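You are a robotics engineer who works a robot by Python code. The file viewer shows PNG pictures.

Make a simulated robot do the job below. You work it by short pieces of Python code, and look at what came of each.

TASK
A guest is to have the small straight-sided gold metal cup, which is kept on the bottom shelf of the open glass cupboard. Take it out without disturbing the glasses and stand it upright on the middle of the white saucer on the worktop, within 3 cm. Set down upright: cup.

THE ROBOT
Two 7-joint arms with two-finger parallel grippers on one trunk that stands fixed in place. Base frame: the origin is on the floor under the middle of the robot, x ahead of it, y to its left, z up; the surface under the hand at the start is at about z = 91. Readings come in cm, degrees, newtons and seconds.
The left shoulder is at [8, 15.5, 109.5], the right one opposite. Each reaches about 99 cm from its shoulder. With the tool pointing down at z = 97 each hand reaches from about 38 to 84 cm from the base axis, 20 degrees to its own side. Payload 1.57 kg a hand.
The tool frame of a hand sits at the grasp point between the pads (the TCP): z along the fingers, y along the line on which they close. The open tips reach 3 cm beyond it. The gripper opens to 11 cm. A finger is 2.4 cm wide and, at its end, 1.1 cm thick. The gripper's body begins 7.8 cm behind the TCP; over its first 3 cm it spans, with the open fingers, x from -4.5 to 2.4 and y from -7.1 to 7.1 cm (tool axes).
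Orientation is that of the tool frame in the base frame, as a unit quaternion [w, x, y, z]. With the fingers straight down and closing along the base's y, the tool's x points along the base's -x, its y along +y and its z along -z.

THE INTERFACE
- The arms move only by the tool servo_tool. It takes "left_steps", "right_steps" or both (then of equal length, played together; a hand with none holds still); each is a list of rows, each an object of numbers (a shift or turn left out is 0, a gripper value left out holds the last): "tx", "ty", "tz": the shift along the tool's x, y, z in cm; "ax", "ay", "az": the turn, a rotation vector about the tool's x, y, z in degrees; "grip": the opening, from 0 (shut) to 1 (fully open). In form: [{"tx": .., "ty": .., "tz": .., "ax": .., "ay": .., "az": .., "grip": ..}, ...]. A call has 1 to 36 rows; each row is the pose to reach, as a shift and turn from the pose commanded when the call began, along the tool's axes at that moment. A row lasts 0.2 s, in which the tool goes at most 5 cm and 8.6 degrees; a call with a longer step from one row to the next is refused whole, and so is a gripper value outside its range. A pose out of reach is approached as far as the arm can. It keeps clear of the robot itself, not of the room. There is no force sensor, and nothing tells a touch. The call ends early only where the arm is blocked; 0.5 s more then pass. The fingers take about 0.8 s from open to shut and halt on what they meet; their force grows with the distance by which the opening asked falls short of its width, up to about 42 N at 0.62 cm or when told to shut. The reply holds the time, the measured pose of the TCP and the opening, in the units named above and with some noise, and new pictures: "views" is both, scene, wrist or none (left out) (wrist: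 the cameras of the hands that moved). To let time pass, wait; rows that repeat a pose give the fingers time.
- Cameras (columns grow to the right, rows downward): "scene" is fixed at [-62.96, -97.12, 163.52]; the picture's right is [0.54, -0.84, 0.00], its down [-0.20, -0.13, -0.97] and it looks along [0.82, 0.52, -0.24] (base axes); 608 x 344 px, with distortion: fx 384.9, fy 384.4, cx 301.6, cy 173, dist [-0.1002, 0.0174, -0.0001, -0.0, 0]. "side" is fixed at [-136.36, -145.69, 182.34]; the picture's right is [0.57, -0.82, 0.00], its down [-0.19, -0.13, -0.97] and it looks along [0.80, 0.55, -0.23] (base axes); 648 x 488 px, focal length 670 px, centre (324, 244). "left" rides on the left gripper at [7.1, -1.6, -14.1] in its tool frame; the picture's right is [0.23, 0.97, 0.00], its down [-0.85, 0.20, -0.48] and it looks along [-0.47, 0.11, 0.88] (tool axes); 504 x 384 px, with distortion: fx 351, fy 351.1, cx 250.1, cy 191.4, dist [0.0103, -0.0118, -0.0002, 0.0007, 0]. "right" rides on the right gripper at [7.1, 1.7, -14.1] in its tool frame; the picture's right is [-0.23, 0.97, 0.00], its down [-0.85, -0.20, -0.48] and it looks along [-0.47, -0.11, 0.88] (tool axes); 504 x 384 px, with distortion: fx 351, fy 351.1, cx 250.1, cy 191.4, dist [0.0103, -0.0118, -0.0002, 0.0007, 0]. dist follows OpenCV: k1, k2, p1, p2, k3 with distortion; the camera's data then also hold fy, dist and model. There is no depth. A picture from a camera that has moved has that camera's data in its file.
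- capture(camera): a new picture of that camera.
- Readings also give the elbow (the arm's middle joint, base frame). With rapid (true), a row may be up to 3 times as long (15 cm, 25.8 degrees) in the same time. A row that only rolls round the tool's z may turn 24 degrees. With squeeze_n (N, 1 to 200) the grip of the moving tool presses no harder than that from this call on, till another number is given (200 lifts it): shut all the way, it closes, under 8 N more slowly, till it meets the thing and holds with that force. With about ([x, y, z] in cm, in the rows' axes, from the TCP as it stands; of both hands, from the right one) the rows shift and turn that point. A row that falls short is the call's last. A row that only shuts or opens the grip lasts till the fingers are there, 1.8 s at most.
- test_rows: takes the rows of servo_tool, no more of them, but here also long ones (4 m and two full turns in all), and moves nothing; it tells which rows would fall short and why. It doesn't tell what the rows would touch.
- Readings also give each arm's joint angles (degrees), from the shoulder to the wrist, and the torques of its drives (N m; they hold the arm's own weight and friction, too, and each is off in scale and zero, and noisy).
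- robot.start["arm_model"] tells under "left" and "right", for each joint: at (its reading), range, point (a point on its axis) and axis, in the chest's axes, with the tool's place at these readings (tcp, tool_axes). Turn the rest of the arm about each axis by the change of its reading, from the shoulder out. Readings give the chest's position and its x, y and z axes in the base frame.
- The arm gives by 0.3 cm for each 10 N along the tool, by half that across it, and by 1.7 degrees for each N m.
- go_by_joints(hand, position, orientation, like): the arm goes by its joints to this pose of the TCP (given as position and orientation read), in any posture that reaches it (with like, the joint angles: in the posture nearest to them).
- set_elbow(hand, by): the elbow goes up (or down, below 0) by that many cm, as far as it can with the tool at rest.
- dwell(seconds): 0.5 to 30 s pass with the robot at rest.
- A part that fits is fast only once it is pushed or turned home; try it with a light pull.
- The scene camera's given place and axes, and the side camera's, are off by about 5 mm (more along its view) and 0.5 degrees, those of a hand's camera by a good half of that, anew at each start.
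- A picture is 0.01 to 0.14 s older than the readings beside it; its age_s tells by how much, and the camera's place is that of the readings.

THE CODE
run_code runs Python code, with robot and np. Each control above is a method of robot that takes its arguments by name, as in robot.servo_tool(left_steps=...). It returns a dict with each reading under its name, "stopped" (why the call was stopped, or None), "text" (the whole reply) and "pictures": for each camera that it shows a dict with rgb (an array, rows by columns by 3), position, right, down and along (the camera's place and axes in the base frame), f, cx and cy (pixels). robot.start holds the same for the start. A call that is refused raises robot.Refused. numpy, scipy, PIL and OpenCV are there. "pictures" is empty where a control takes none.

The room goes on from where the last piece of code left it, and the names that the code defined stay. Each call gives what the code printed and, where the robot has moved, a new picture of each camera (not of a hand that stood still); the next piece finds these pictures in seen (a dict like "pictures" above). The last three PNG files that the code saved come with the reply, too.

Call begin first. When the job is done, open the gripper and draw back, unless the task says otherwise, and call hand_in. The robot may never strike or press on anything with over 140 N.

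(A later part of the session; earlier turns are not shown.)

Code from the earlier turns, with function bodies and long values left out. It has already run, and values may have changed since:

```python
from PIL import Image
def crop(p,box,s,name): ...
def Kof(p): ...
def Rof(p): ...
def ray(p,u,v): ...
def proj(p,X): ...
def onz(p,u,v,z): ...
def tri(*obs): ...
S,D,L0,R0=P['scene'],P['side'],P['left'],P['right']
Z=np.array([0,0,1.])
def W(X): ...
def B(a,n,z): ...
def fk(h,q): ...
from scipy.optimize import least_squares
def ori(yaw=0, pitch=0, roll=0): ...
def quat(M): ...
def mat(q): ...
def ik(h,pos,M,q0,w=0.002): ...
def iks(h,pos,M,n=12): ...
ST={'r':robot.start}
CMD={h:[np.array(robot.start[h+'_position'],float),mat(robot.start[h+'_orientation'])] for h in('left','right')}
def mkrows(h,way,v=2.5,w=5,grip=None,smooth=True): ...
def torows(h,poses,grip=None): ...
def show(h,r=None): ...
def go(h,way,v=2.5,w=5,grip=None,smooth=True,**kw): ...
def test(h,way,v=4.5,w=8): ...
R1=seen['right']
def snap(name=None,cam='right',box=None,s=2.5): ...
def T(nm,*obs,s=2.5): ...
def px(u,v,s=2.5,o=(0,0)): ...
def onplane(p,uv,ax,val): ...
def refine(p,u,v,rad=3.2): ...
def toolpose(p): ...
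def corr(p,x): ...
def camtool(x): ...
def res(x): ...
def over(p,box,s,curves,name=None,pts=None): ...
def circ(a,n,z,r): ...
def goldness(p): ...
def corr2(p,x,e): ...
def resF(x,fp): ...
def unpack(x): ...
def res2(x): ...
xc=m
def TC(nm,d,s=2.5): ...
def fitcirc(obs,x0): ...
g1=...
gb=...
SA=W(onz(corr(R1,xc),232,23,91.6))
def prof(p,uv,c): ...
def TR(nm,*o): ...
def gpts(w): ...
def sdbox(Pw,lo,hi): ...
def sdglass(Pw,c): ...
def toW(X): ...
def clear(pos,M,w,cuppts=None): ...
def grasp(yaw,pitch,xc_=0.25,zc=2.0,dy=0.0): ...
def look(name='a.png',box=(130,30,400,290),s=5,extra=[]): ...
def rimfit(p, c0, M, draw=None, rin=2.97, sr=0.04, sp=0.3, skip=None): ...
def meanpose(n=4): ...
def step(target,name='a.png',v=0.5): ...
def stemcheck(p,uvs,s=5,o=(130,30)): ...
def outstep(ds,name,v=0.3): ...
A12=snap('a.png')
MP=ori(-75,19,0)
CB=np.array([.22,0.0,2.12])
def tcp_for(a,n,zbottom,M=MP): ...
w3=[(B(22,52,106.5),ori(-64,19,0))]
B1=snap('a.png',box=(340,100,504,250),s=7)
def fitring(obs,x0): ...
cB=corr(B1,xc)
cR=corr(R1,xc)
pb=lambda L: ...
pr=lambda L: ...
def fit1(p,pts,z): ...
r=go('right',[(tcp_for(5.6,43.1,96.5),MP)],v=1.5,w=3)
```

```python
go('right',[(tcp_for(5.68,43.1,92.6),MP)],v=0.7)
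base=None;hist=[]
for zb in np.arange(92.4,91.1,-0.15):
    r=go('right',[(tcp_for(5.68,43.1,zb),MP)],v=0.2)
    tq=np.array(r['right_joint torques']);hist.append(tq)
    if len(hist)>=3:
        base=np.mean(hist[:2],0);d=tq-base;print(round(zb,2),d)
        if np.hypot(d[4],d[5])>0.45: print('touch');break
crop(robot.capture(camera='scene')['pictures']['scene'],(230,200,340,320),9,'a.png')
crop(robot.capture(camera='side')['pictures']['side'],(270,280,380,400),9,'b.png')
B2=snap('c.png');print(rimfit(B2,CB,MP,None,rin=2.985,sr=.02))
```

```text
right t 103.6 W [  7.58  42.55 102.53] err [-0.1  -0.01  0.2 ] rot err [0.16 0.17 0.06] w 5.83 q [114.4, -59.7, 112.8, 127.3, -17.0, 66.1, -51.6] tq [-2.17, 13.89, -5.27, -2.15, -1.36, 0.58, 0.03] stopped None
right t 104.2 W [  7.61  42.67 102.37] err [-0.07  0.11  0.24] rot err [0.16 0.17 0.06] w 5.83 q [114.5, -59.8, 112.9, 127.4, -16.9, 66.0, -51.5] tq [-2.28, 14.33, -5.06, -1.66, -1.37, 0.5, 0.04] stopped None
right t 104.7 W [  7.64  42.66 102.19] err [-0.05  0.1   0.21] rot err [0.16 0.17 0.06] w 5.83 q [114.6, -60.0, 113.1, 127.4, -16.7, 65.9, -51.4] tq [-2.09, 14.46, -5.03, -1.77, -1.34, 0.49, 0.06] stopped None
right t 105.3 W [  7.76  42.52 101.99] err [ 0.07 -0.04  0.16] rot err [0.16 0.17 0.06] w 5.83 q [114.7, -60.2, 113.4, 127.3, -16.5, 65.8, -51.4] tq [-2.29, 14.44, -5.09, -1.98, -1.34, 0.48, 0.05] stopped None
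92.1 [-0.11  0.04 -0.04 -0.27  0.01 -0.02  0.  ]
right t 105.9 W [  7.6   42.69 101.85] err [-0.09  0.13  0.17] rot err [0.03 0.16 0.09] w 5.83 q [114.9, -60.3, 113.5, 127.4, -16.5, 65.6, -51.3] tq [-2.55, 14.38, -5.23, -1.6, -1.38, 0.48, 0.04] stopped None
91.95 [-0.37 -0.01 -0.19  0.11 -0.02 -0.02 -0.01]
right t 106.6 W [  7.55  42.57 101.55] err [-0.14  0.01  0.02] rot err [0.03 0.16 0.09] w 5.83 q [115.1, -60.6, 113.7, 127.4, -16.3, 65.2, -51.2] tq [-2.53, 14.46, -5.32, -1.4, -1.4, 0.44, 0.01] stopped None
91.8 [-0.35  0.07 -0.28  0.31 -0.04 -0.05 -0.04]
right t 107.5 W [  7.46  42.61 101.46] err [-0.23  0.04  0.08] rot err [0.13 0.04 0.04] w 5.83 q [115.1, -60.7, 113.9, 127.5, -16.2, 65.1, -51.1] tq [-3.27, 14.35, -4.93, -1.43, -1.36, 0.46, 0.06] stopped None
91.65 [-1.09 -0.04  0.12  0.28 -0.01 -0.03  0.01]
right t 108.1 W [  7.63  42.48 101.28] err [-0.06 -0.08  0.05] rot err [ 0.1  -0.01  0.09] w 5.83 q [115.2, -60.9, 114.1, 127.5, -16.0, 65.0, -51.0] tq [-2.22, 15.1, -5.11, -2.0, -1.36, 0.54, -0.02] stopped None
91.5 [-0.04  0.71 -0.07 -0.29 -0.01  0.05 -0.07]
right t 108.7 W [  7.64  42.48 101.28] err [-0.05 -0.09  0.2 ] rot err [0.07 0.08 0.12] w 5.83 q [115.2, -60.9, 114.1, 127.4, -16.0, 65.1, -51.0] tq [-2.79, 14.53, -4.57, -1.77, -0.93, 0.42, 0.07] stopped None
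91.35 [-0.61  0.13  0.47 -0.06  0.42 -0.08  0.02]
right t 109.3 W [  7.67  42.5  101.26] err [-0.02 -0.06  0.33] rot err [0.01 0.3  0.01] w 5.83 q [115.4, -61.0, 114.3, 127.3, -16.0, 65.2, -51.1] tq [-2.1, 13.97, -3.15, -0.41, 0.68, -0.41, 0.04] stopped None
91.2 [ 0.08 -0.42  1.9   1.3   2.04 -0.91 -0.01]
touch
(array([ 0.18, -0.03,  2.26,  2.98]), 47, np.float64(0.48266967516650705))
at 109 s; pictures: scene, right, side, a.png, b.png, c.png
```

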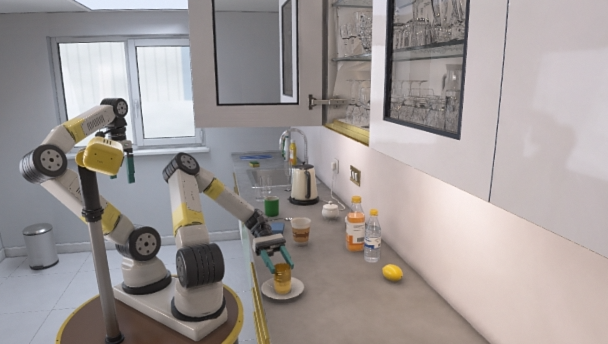

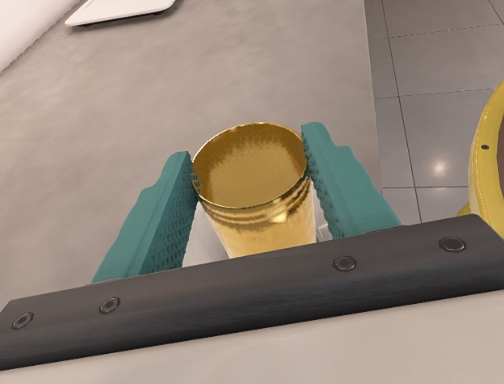

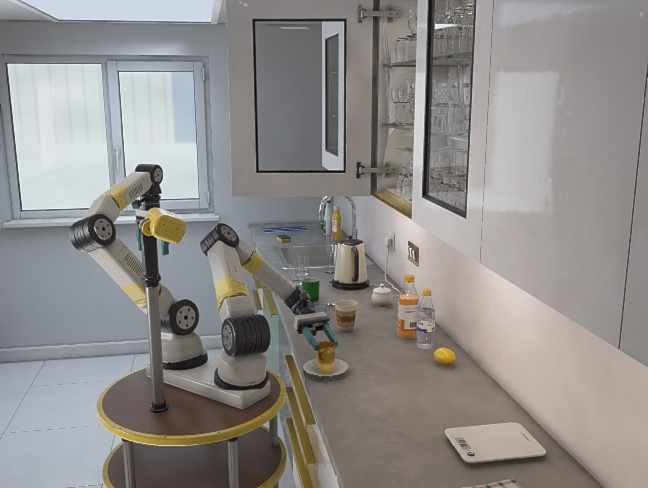

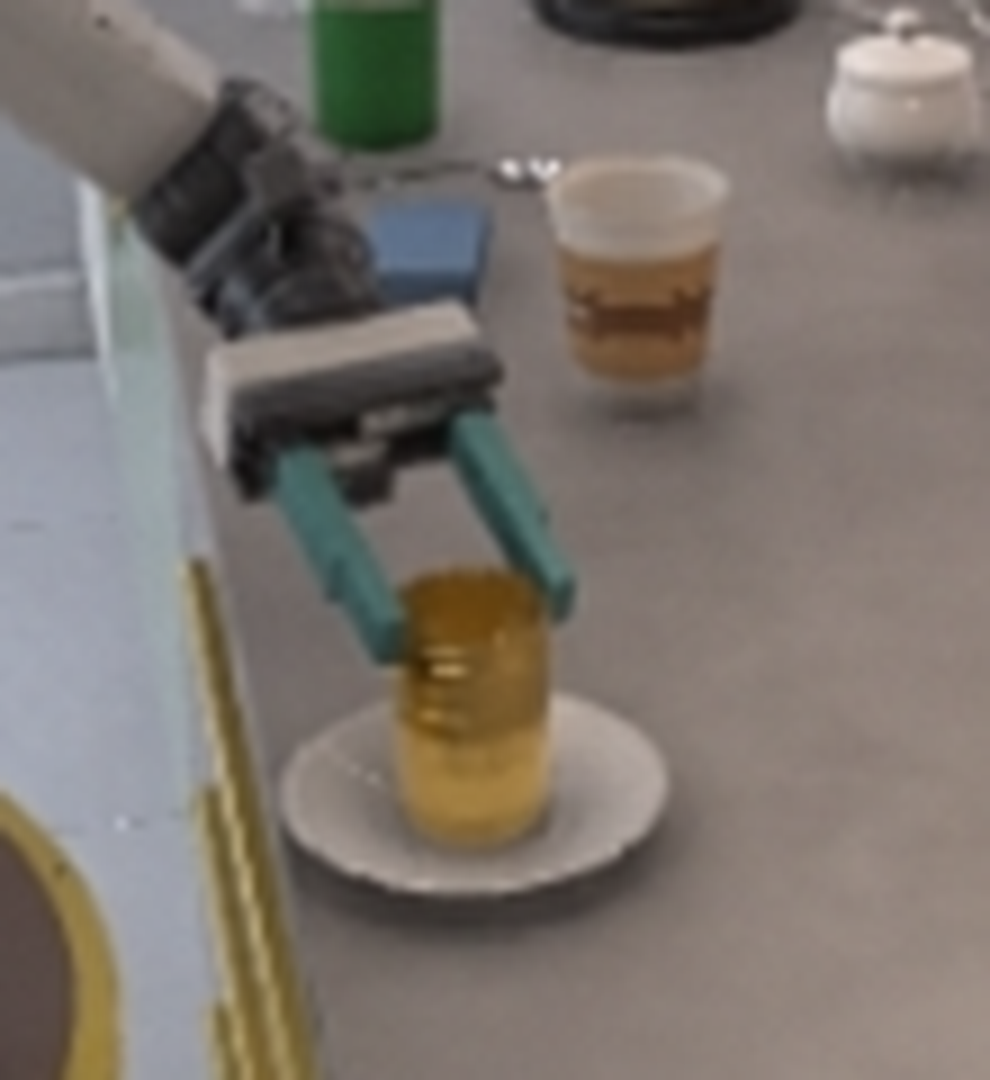

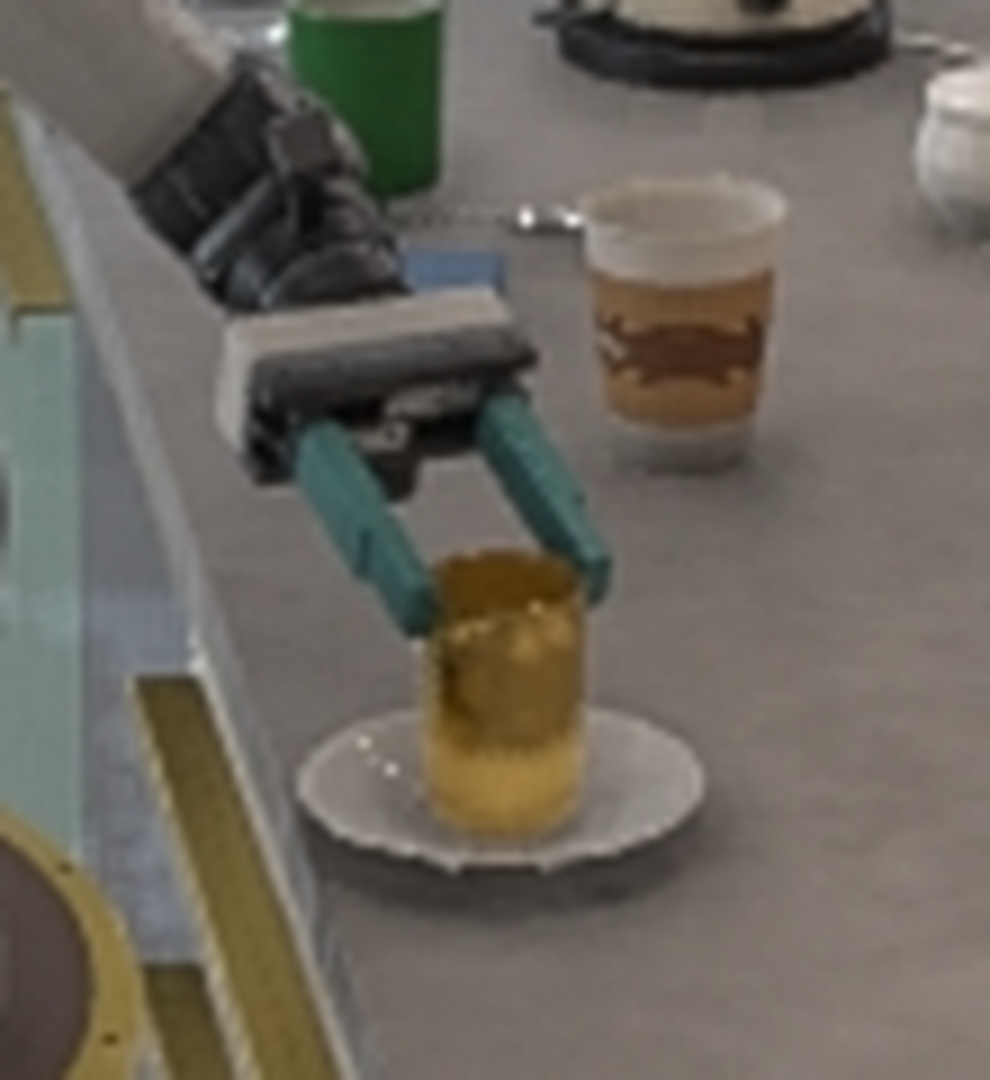

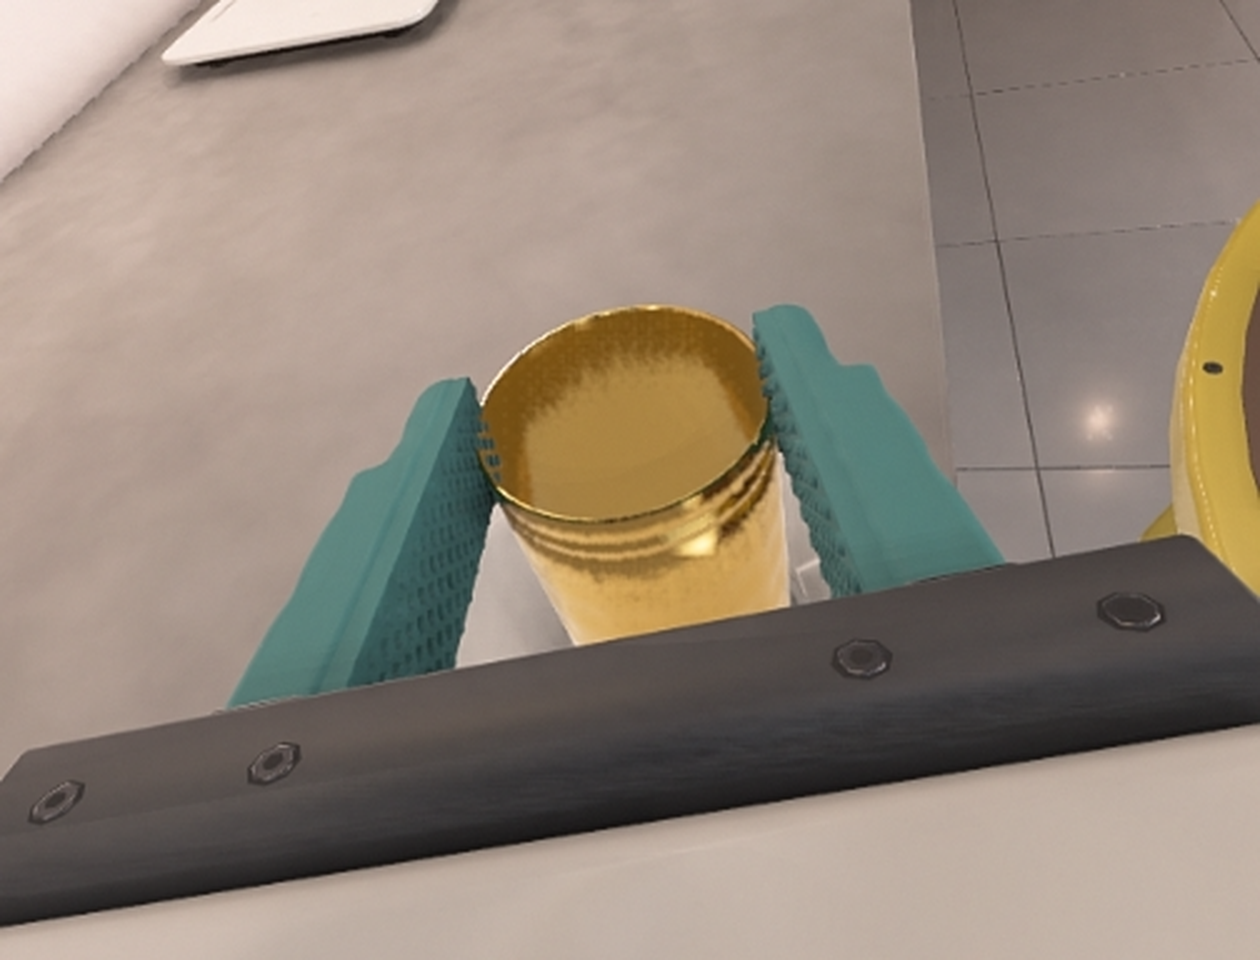

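```python
go('right',[(tcp_for(5.68,43.1,91.36),MP)],v=0.2)
r=robot.servo_tool(right_steps=[{'grip':g} for g in(0.57,0.6,0.64,0.7,0.8,0.9,1,1)]);ST['r']=r;show('right')
p=CMD['right'][0].copy()
wb=[(p-MP[:,2]*6+Z*2,MP),(p-MP[:,2]*13+Z*4,MP)]
test('right',wb)
go('right',wb,v=1.2)
B3=snap('a.png')
crop(robot.capture(camera='side')['pictures']['side'],(270,280,380,400),9,'b.png')
```

```text
right t 109.8 W [  7.64  42.53 101.26] err [-0.04 -0.04  0.17] rot err [-0.01  0.22 -0.13] w 5.83 q [115.4, -61.0, 114.2, 127.3, -16.0, 65.1, -51.2] tq [-2.29, 14.75, -4.48, -1.31, -0.48, -0.12, 0.13] stopped None
right t 113.0 W [  7.72  42.49 101.17] err [ 0.04 -0.07  0.08] rot err [ 0.1  -0.01  0.09] w 11.02 q [115.3, -61.0, 114.2, 127.5, -15.9, 64.8, -50.9] tq [-2.46, 14.73, -5.16, -1.49, -1.17, 0.41, 0.03] stopped None
every row is in reach
0 [113. -60. 114. 123. -15.  71. -52.] 0.0 tcp [ 10.  42. 103.] elb [ 26.   9. 132.] wr [ 33.  36. 111.]
3 [110. -58. 113. 107. -15.  90. -56.] 0.0 tcp [ 20.  39. 109.] elb [ 25.   8. 134.] wr [ 42.  33. 117.]
right t 117.1 W [ 19.38  39.41 109.47] err [-0.18  0.03  0.15] rot err [0.04 0.02 0.17] w 11.02 q [109.6, -58.1, 112.4, 107.8, -14.7, 89.6, -56.5] tq [-2.88, 16.53, -5.55, -3.41, -1.36, 0.34, 0.04] stopped None
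at 117 s; pictures: scene, right, side, a.png, b.png
```

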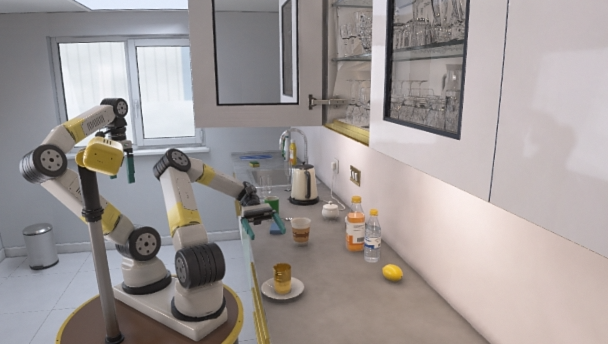

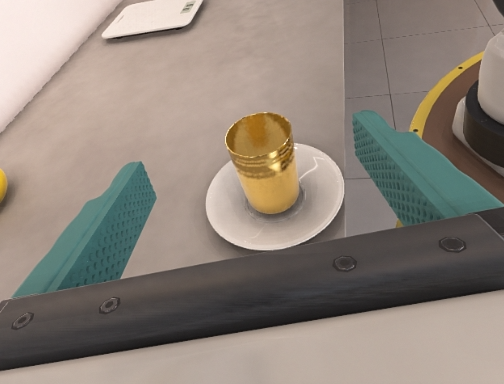

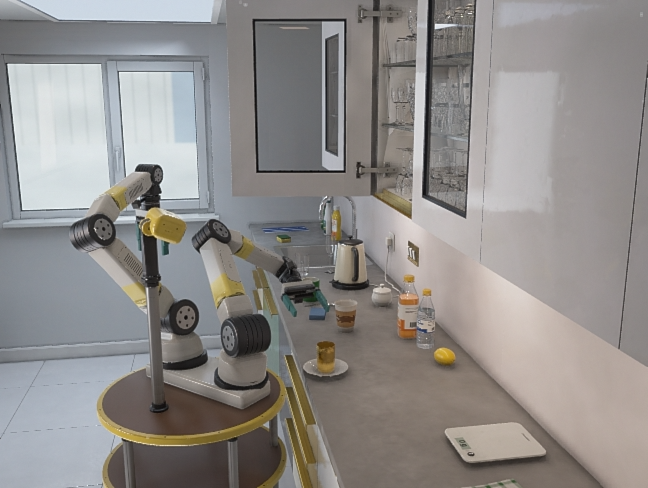

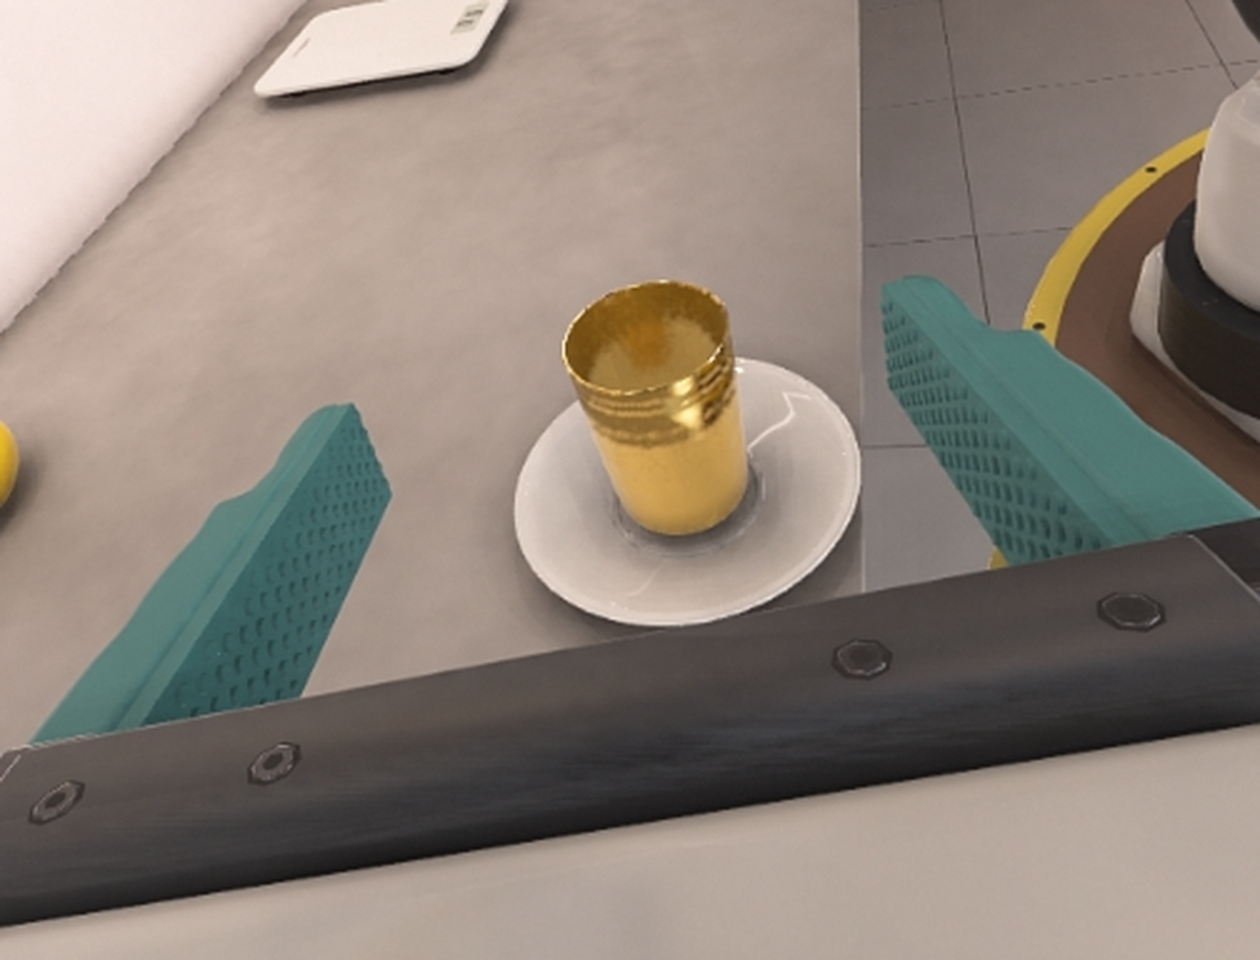

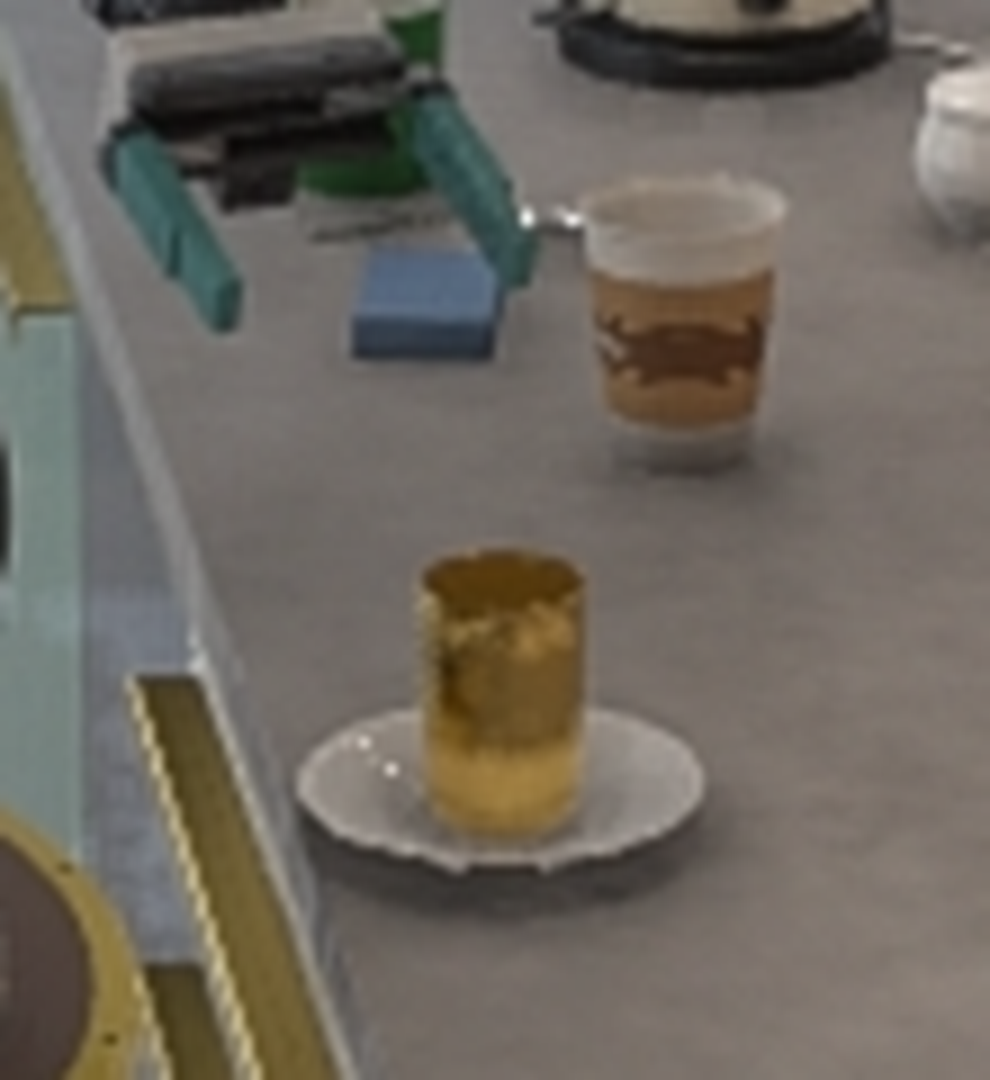

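```python
c3=corr(B3,xc);p25=lambda L:[px(*u) for u in L]
print('cup rim',fit1(c3,p25([(563,355),(590,305),(665,279),(715,295),(729,325),(700,372),(630,393),(580,383)]),100.8))
print('saucer',fit1(c3,p25([(514,510),(540,440),(560,592),(660,625),(790,580),(860,480),(835,400),(760,360)]),93.14))
go('right',[(B(18,42,118),ori(-68,19,0))],v=1.5)
robot.dwell(seconds=2)
Df=robot.capture(camera='side')['pictures']['side']
box=(225,0,560,400)
a=D['rgb'][box[1]:box[3],box[0]:box[2]];b=Df['rgb'][box[1]:box[3],box[0]:box[2]]
im=np.hstack([a,b,np.clip(np.abs(a.astype(int)-b)*3,0,255).astype(np.uint8)]);Image.fromarray(im).resize((int(im.shape[1]*1.6),int(im.shape[0]*1.6)),Image.LANCZOS).save('a.png')
cA=corr(A12,xc)
over(cA,(180,0,420,160),5,[(circ(g1[0],g1[1],155.9,.66),'blue'),(circ(gb[0],gb[1],155.9,.66),'blue'),(circ(gb[0],gb[1],147.9,2.75),'blue'),(circ(g1[0],g1[1],152,2.72),'blue')],'b.png')
```

```text
cup rim (array([ 5.49, 43.19,  3.13]), np.float64(0.044))
saucer (array([ 5.56, 43.16,  7.43]), np.float64(0.082))
right t 119.3 W [ 17.81  41.99 118.14] err [-0.19 -0.01  0.14] rot err [-0.17 -0.02 -0.25] w 11.02 q [104.2, -49.5, 105.0, 107.8, -25.6, 90.0, -63.4] tq [-2.39, 13.78, -5.11, -4.5, -1.5, 0.28, 0.04] stopped None
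at 121 s; pictures: scene, right, side, a.png, b.png
```

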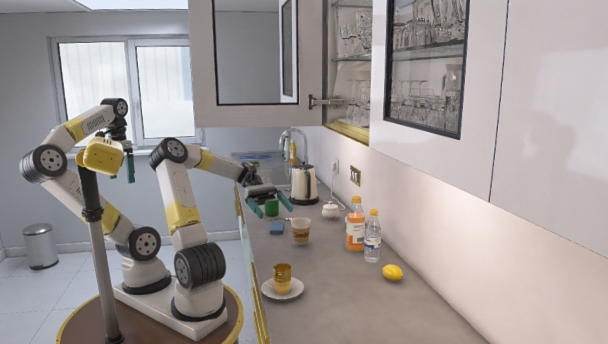

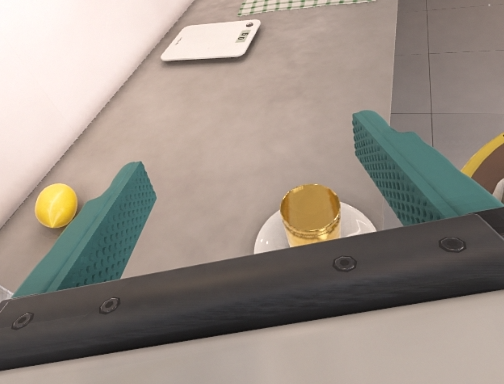

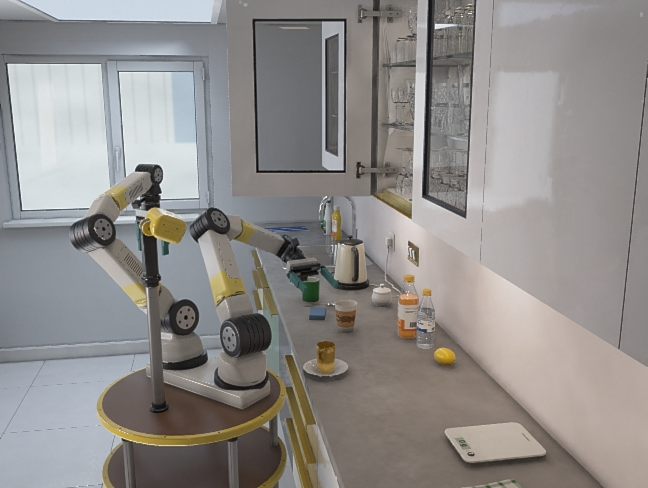

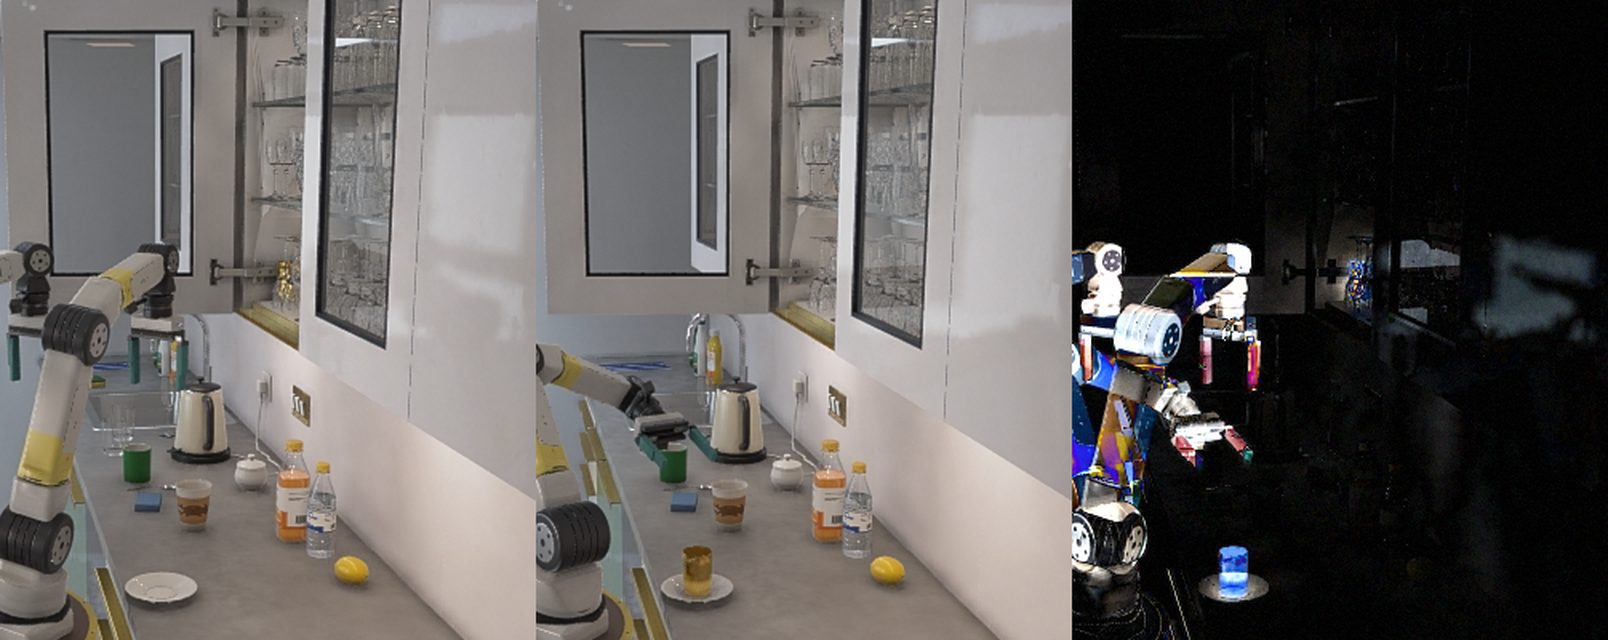

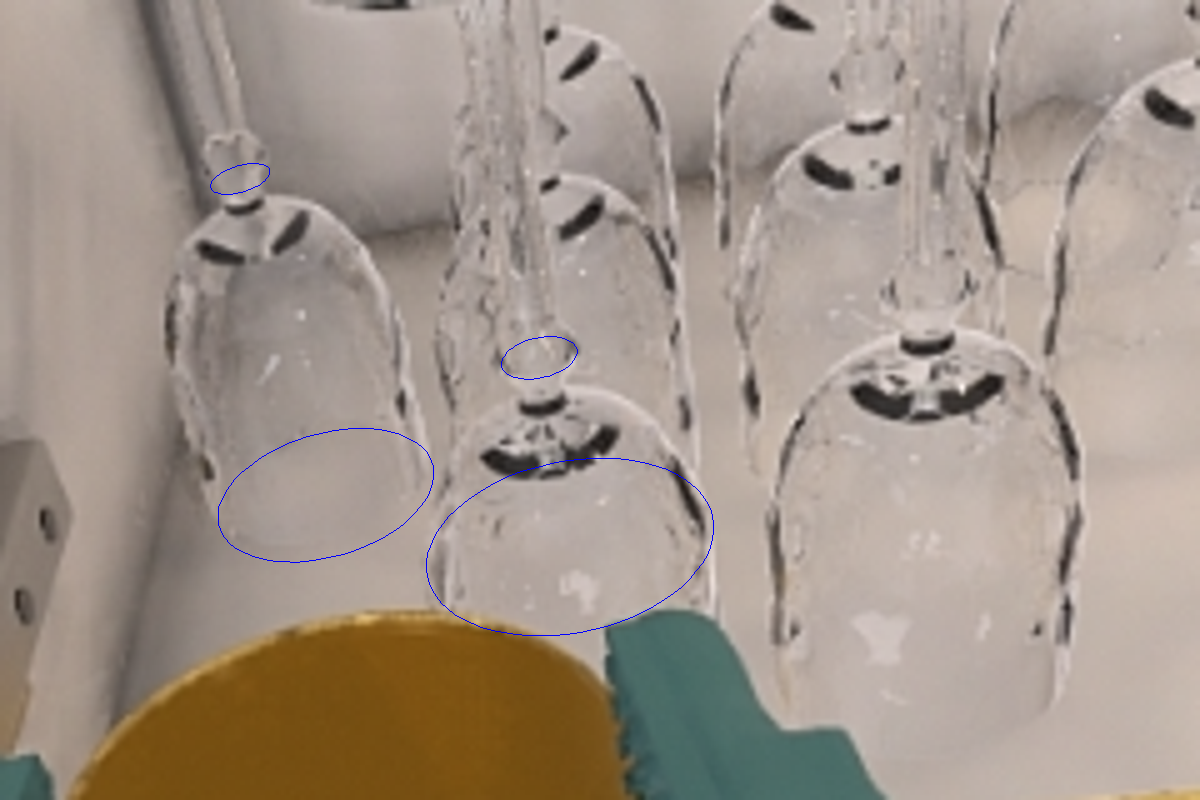

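Request:
hand_in()

```text
Handed in.
```

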